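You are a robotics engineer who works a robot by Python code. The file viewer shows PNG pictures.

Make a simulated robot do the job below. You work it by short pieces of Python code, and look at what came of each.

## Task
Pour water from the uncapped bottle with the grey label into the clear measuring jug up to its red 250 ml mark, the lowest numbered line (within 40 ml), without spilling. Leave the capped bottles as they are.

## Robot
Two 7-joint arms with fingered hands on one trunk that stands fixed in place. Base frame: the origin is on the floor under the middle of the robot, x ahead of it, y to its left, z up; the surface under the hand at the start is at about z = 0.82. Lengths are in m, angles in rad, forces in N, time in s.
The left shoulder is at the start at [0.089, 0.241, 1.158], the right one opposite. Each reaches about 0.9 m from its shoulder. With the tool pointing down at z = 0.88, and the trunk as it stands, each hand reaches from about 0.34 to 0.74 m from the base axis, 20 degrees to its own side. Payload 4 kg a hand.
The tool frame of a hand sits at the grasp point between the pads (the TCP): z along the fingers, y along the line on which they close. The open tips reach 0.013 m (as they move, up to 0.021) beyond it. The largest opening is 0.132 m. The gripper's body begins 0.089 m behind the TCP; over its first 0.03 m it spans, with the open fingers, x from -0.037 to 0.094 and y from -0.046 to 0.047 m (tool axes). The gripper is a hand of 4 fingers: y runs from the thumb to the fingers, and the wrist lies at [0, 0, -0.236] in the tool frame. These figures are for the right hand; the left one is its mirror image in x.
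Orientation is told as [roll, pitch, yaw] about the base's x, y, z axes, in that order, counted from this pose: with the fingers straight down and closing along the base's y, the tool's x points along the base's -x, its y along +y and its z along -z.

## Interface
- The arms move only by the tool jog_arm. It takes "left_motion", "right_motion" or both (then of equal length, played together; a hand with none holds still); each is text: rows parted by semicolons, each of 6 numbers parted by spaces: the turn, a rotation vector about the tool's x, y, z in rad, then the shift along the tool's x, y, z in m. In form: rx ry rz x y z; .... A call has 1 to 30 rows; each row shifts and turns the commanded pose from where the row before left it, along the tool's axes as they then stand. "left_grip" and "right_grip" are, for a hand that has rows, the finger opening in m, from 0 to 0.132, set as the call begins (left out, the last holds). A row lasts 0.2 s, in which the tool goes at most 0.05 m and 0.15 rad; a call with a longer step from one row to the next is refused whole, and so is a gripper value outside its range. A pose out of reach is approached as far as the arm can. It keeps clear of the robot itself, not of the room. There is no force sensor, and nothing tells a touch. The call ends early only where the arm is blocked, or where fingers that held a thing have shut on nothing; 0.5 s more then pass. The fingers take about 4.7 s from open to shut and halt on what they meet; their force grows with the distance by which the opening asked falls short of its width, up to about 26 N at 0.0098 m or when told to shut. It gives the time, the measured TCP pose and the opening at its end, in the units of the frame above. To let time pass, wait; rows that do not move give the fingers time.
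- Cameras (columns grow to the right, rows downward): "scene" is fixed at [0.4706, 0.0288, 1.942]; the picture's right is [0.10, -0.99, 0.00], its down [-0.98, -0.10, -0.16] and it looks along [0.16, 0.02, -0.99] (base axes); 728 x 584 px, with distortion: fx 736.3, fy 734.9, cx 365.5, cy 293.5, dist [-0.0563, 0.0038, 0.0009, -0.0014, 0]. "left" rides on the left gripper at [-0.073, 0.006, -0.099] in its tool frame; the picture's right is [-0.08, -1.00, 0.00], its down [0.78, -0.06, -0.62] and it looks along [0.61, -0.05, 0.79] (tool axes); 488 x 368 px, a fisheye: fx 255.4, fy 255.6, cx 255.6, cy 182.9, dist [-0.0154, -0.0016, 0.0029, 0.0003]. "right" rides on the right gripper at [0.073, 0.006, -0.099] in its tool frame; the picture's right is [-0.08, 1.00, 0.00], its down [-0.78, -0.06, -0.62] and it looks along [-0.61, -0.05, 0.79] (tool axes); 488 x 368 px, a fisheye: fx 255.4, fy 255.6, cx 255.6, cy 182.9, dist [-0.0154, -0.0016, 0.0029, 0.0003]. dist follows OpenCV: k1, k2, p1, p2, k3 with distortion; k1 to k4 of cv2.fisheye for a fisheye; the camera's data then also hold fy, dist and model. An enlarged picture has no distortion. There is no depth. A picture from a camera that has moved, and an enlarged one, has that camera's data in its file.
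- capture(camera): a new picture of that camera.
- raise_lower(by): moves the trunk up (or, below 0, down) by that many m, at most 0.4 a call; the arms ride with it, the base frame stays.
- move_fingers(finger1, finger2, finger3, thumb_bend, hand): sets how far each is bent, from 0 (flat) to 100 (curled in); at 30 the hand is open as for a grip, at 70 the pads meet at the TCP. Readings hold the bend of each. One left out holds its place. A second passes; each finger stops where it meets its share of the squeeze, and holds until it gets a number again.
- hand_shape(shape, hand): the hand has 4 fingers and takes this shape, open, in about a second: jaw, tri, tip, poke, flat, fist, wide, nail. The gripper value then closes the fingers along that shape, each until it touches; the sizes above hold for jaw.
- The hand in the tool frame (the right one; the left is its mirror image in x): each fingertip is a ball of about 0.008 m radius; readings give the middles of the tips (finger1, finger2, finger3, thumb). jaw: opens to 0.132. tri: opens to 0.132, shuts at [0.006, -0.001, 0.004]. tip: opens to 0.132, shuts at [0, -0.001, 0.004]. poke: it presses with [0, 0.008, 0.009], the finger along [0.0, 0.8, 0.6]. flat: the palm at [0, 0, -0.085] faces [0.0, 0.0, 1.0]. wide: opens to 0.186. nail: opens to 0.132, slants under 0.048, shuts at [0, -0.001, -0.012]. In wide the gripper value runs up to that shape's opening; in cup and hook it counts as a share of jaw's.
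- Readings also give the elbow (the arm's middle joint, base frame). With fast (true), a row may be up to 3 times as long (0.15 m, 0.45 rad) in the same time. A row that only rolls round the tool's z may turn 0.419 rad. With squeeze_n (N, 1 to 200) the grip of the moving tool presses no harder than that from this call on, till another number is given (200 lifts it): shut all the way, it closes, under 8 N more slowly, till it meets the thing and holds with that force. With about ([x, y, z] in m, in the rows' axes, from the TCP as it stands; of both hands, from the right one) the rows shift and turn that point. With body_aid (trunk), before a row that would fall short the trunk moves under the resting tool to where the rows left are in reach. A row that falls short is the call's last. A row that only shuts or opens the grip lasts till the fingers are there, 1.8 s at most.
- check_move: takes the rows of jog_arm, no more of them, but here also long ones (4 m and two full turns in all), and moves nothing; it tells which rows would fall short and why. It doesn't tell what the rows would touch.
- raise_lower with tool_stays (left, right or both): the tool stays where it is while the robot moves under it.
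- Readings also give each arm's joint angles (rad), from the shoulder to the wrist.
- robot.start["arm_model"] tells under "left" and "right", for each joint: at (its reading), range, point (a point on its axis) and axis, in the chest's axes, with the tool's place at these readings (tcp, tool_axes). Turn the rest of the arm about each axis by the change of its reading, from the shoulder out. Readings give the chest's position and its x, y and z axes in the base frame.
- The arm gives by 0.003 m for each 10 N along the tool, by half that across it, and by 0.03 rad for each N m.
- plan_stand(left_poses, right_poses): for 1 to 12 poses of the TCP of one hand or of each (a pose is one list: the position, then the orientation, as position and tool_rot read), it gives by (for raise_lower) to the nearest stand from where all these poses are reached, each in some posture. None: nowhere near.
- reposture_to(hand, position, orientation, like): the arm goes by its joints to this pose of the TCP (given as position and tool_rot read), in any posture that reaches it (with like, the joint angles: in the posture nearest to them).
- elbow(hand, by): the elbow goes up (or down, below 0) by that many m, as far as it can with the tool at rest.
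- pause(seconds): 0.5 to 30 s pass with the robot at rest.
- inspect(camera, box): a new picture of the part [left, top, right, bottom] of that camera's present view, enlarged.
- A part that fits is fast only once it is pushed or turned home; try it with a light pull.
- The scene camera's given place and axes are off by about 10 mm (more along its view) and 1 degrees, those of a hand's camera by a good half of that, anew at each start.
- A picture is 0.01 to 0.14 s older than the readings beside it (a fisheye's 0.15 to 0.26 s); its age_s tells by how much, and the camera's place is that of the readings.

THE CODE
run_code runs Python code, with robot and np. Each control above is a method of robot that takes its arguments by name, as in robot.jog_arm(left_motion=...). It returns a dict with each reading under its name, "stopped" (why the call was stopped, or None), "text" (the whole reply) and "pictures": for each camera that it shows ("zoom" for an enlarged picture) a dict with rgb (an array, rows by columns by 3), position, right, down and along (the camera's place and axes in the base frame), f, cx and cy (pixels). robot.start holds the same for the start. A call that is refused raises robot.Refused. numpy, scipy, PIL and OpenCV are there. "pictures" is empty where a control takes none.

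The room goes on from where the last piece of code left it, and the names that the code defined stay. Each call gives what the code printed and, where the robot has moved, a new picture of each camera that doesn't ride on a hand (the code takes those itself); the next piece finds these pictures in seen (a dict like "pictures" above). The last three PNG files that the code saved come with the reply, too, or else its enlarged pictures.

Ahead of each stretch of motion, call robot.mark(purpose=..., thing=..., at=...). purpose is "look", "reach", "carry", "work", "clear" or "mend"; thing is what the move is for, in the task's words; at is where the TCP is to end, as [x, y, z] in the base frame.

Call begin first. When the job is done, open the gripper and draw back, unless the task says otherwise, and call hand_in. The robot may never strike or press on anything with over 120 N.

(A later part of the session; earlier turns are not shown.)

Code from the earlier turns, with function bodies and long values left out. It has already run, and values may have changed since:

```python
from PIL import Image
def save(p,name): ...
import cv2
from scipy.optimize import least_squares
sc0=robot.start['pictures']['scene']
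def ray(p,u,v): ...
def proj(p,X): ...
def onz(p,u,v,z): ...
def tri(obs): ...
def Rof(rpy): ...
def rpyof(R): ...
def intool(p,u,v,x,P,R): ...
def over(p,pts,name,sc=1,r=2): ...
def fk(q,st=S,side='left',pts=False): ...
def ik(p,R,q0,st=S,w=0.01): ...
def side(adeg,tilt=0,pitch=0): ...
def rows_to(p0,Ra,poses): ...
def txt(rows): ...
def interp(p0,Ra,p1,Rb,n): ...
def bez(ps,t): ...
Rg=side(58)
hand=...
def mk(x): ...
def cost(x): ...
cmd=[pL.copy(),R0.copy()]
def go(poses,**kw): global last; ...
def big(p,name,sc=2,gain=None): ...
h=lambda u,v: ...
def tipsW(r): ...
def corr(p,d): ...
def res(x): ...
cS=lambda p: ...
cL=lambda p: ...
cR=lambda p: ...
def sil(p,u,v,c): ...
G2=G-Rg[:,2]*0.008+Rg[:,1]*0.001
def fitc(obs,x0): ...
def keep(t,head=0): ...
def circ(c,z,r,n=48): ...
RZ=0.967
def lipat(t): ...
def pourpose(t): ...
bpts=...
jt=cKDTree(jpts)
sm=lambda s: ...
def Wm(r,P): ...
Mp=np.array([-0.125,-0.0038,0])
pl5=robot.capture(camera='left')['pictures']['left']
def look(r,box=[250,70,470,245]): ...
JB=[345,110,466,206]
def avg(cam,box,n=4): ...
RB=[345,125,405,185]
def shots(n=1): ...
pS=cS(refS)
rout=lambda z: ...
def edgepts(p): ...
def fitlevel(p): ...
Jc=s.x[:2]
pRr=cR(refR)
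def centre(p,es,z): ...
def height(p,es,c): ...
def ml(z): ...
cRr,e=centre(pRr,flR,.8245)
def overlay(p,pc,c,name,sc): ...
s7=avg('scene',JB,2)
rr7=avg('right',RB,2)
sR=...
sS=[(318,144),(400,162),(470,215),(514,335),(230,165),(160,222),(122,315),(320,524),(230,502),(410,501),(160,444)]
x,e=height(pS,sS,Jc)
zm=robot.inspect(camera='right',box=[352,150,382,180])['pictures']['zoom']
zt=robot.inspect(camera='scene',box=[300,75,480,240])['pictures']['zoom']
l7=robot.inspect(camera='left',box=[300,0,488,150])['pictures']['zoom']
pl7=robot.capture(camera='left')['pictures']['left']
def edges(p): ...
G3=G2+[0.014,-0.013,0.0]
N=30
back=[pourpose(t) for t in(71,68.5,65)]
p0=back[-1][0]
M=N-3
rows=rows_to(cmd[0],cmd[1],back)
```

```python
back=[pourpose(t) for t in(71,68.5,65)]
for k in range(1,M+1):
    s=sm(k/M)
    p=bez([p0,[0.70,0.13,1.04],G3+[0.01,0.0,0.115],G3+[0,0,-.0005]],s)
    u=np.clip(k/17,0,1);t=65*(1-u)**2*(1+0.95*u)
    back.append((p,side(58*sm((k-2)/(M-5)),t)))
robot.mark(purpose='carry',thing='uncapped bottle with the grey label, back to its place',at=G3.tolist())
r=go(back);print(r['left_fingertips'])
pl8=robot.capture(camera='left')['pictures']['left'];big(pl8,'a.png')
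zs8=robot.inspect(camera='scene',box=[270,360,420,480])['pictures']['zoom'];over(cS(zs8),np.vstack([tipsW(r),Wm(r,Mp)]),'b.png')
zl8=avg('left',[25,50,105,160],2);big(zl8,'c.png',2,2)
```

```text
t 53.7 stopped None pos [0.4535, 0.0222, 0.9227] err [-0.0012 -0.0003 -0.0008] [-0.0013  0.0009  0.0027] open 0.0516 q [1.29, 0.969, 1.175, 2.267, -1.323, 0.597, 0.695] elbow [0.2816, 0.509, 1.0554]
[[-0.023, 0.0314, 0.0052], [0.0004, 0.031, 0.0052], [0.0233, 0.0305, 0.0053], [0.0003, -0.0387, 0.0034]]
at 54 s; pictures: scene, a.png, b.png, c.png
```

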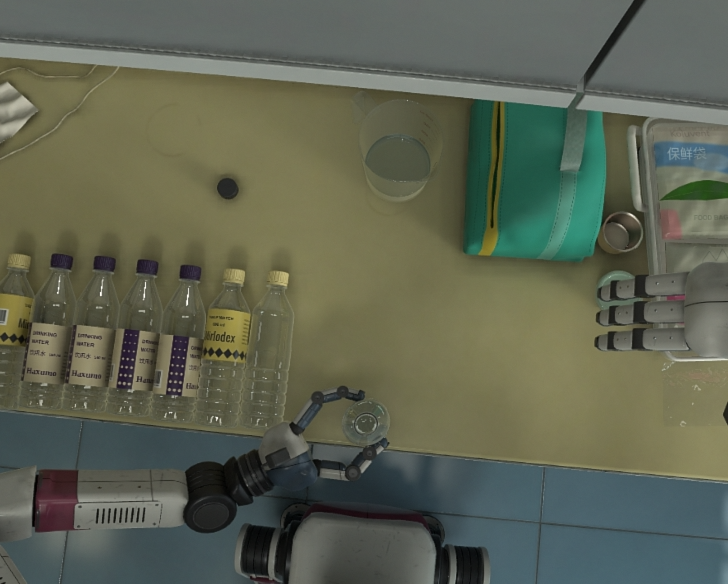

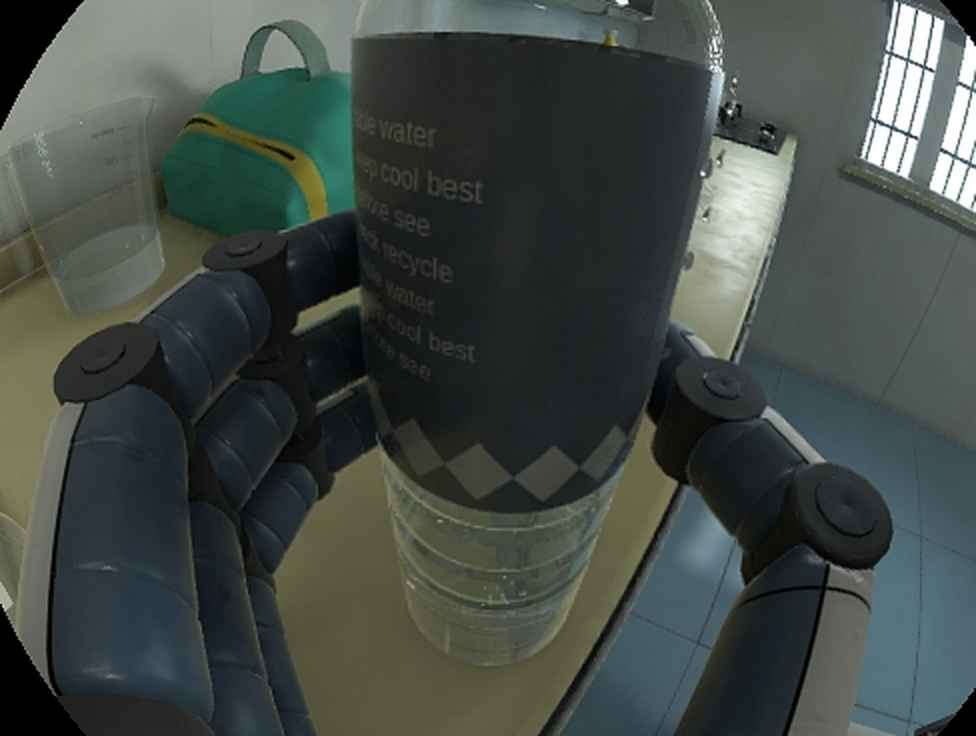

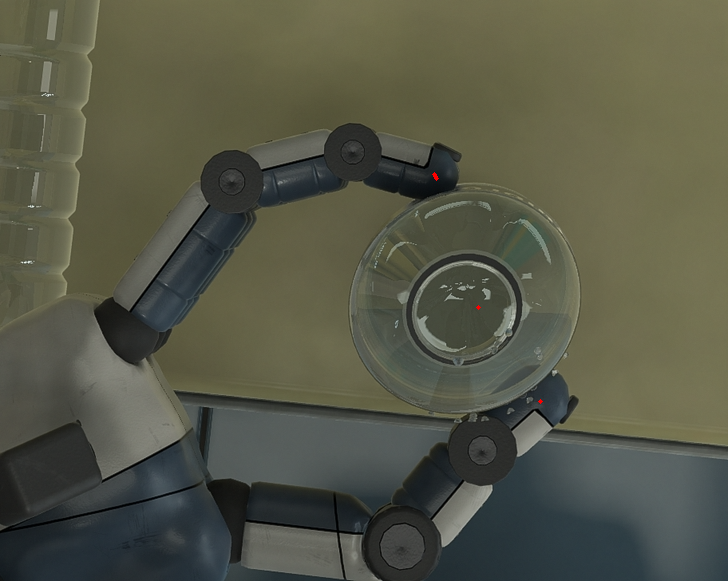

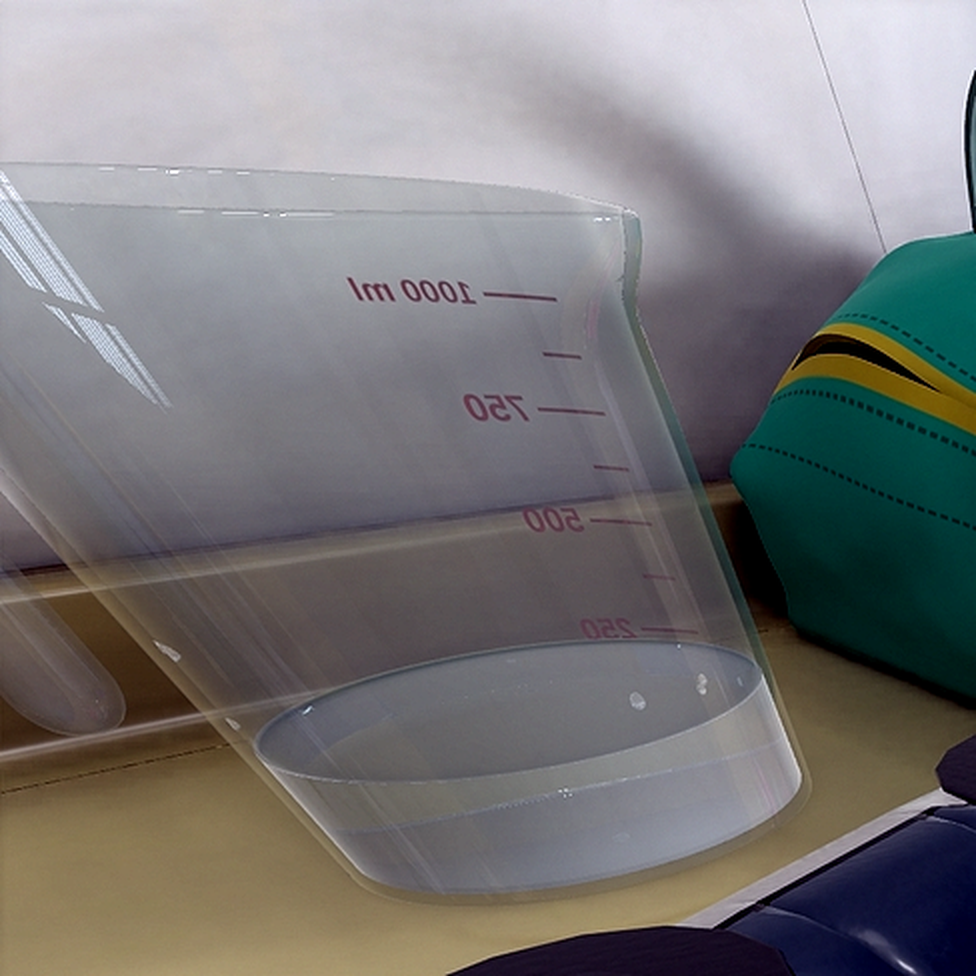

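```python
zq=avg('left',[52,100,86,140],4);big(zq,'a.png',2,3)
zq2=avg('left',[20,108,86,160],4);big(zq2,'b.png',2,3)
print(zq['f'],zq2['f'])
```

```text
1632.2 772.8
at 54 s; pictures: a.png, b.png
```

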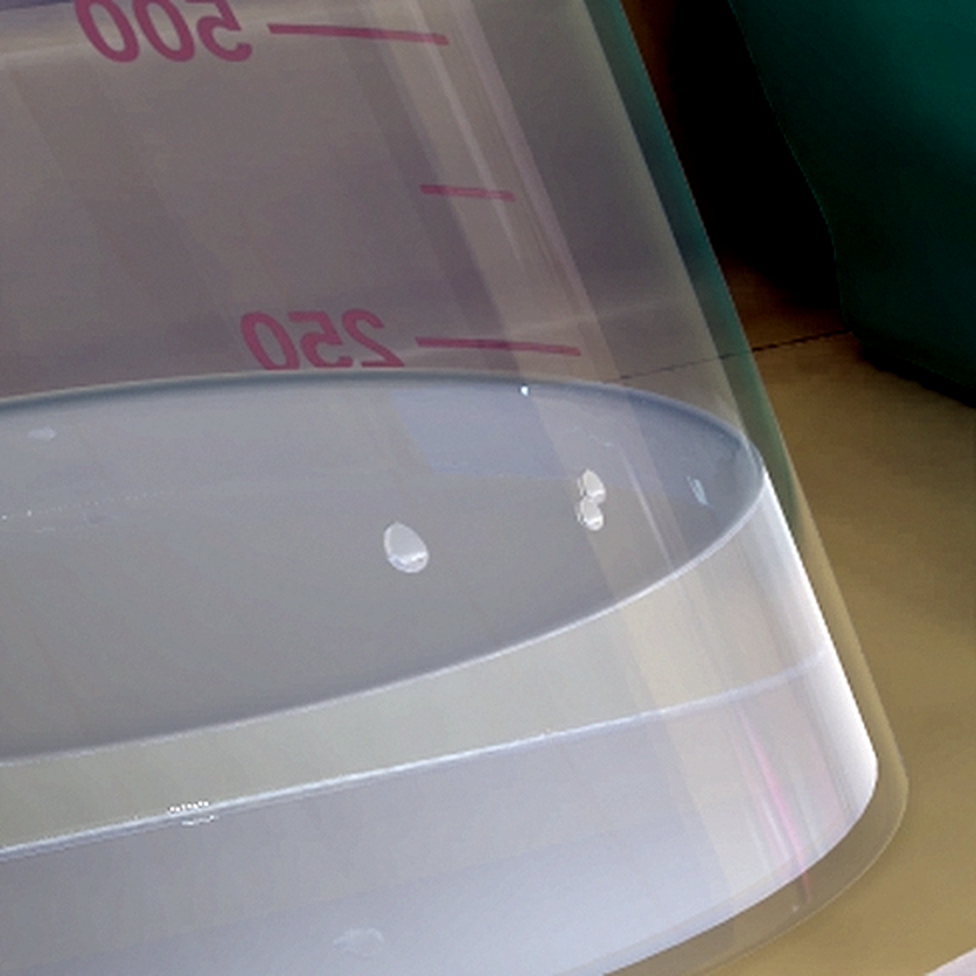

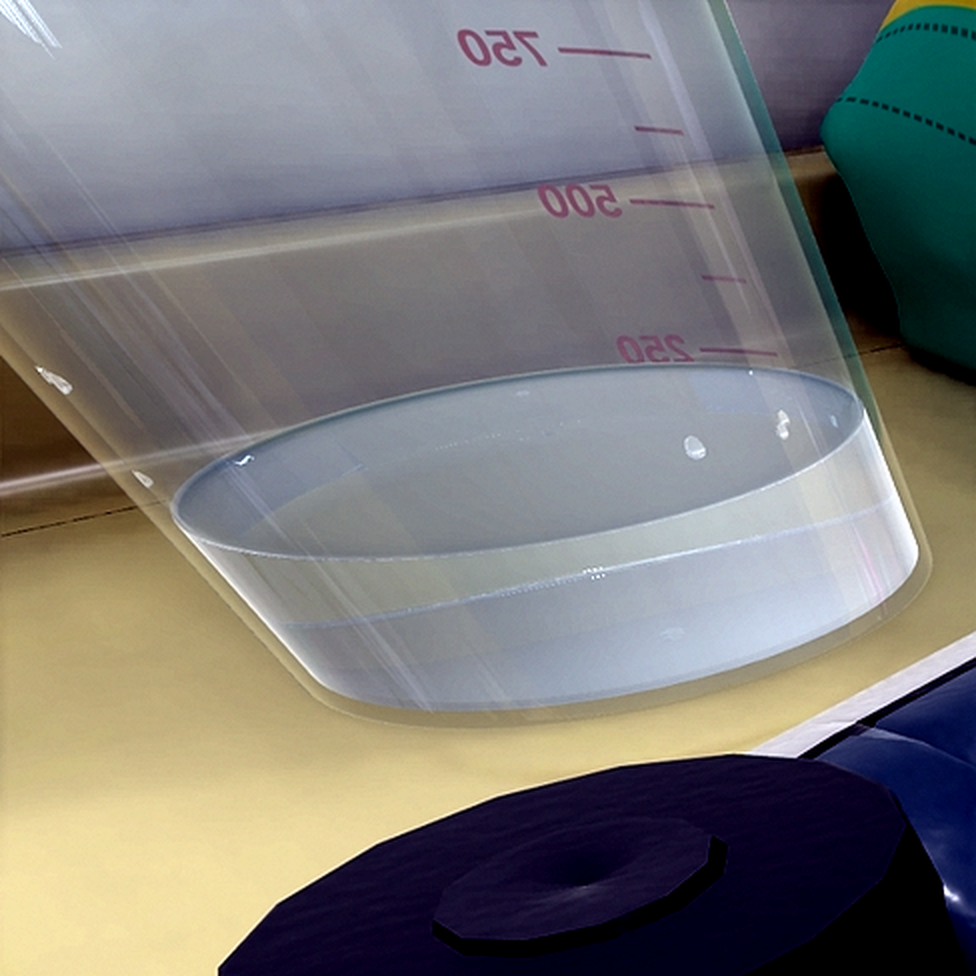

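```python
pq=cL(zq2)
surf=[h(*e) for e in[(171,510),(200,470),(300,421),(400,392),(500,374),(600,365),(700,365),(800,377),(850,396),(865,415),(840,450),(780,481),(700,508),(600,533),(500,550),(400,558),(300,557),(220,544)]]
def f(x): return [np.linalg.norm(onz(pq,*e,x[2])[:2]-x[:2])-.0500 for e in surf]
s=least_squares(f,[.84,.01,.856]);print('surface',s.x,np.abs(s.fun).max());c=s.x[:2];zw=s.x[2]
def wallz(p,u,v,rf,far):
    o,d=ray(p,u,v);ts=np.linspace(.3,.65,35001);P=o+ts[:,None]*d;g=np.linalg.norm(P[:,:2]-c,axis=1)-rf(P[:,2]);i=np.where(g<0)[0];return P[i[-1] if far else i[0],2]
rin=lambda z:.05+(z-zw)*.0667
for e in[(400,709),(500,711),(600,699),(700,679),(800,646)]: print('depth',zw-wallz(pq,*h(*e),rin,False))
for off in(.0025,.004):
    print(off,[round(wallz(cL(zq),*h(*e),lambda z:rin(z)+off,True)-zw,4) for e in[(420,342),(577,352),(424,189),(272,29)]],[round(wallz(cL(zq),*h(*e),rin,True)-zw,4) for e in[(440,370),(580,380)]])
```

```text
surface [0.8307 0.0131 0.8574] 0.0024756841667729484
depth 0.03046694862145327
depth 0.030753398923756392
depth 0.03070130803132698
depth 0.03103743340199061
depth 0.031107516905943933
0.0025 [np.float64(0.0016), np.float64(0.0016), np.float64(0.0169), np.float64(0.0315)] [np.float64(-0.0003), np.float64(-0.0002)]
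0.004 [np.float64(0.0011), np.float64(0.001), np.float64(0.0164), np.float64(0.0311)] [np.float64(-0.0003), np.float64(-0.0002)]
at 54 s; pictures: none, as the robot has not moved
```

```python
end=G3-Rg[:,2]*0.105+[0.004,0,0.018]
ret=[(cmd[0]+(end-cmd[0])*s,Rg) for s in(.06,.2,.4,.62,.82,.95,1)]
print(robot.check_move(left_motion=txt(rows_to(cmd[0],cmd[1],ret)))['text'])
robot.mark(purpose='clear',thing='uncapped bottle with the grey label',at=end.tolist())
r=go([(cmd[0].copy(),cmd[1].copy())]*8+ret,left_grip=0.132)
pl9=robot.capture(camera='left')['pictures']['left'];big(pl9,'a.png')
z9=robot.inspect(camera='scene',box=[180,70,480,310])['pictures']['zoom'];big(z9,'b.png',1,2)
sc9=robot.capture(camera='scene')['pictures']['scene']
Image.fromarray(np.clip(np.abs(sc9['rgb'].astype(int)-sc0['rgb'].astype(int))*4,0,255).astype(np.uint8)).save('c.png')
```

```text
every row is in reach
left fingertips at the last pose, as now bent (base frame): [[0.431, 0.123, 0.964], [0.431, 0.123, 0.941], [0.431, 0.123, 0.918], [0.371, 0.087, 0.941]]
t 58.3 stopped None pos [0.4019, 0.1111, 0.941] err [-0.0012 -0.0004 -0.001 ] [-0.0013  0.0011  0.0026] open 0.1317 q [1.314, 1.339, 1.08, 2.409, -1.789, 0.539, 1.059] elbow [0.1796, 0.5696, 1.1023]
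at 58 s; pictures: scene, a.png, b.png, c.png
```

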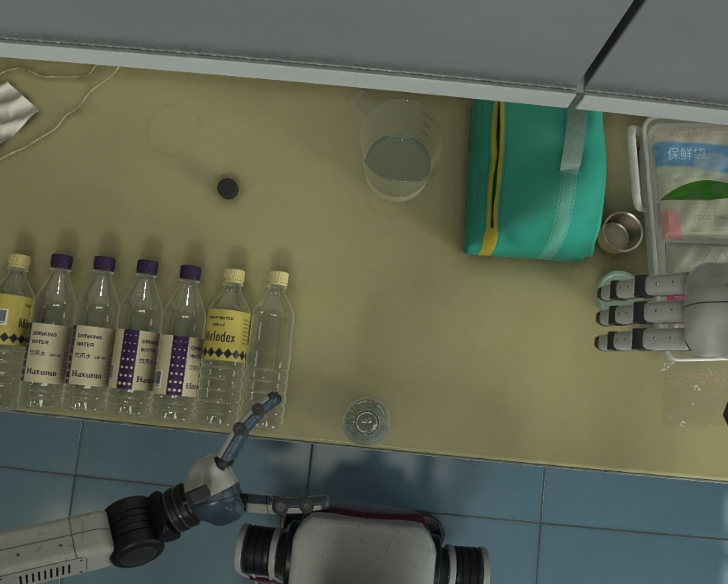

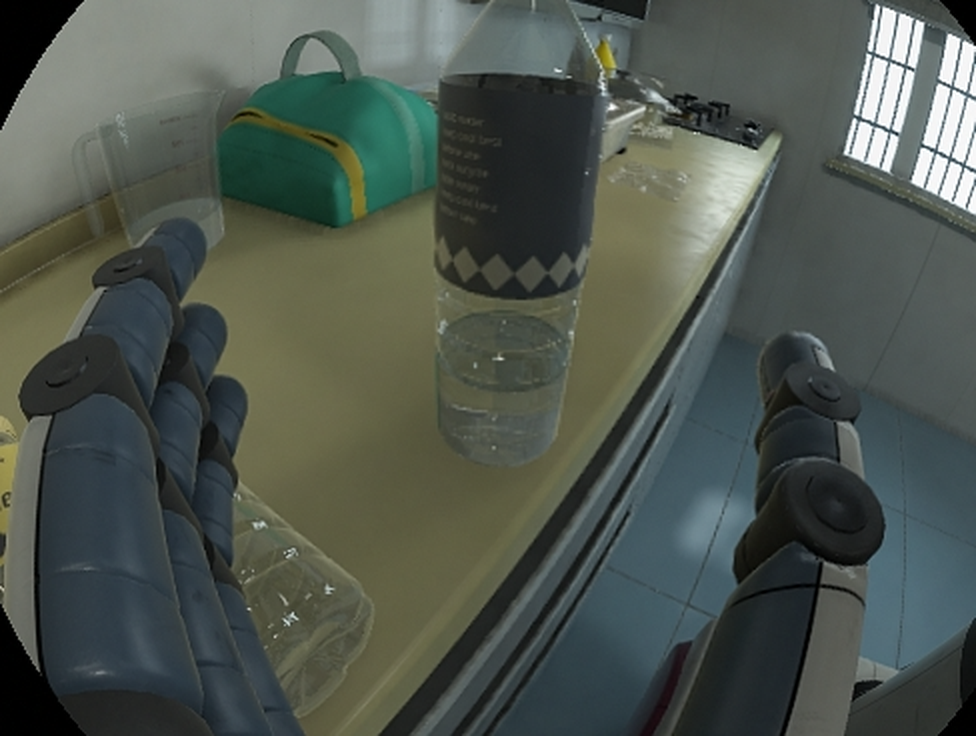

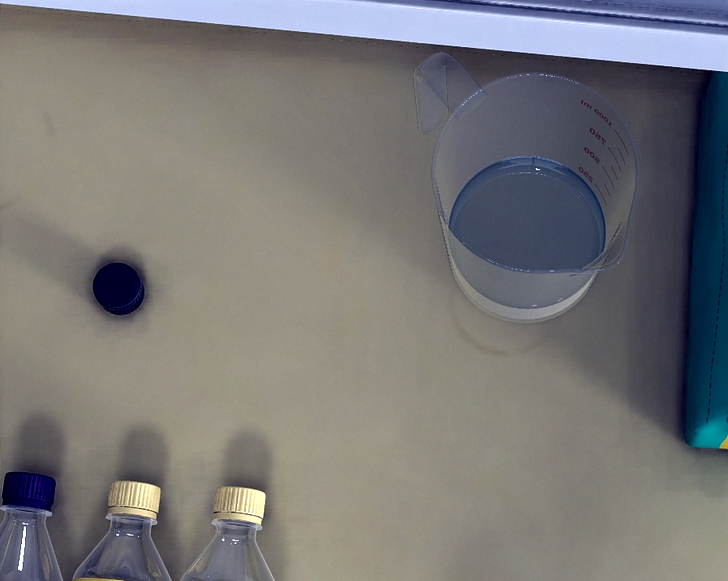

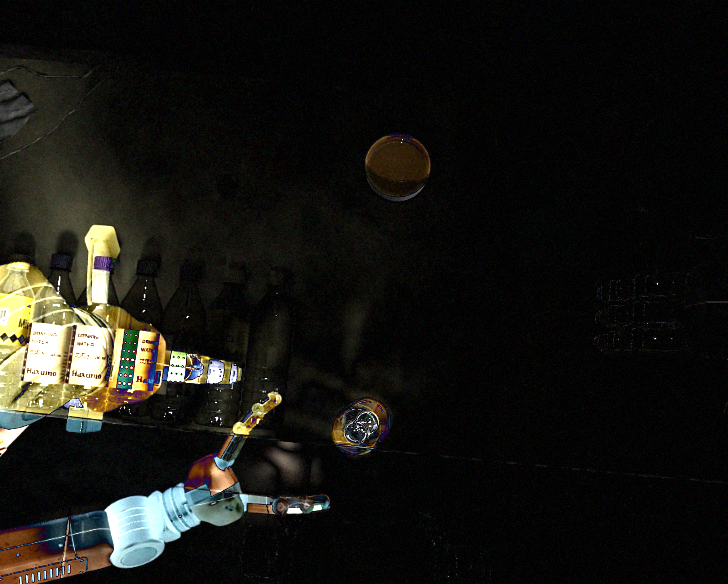

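Request:
hand_in()

```text
Handed in.
```

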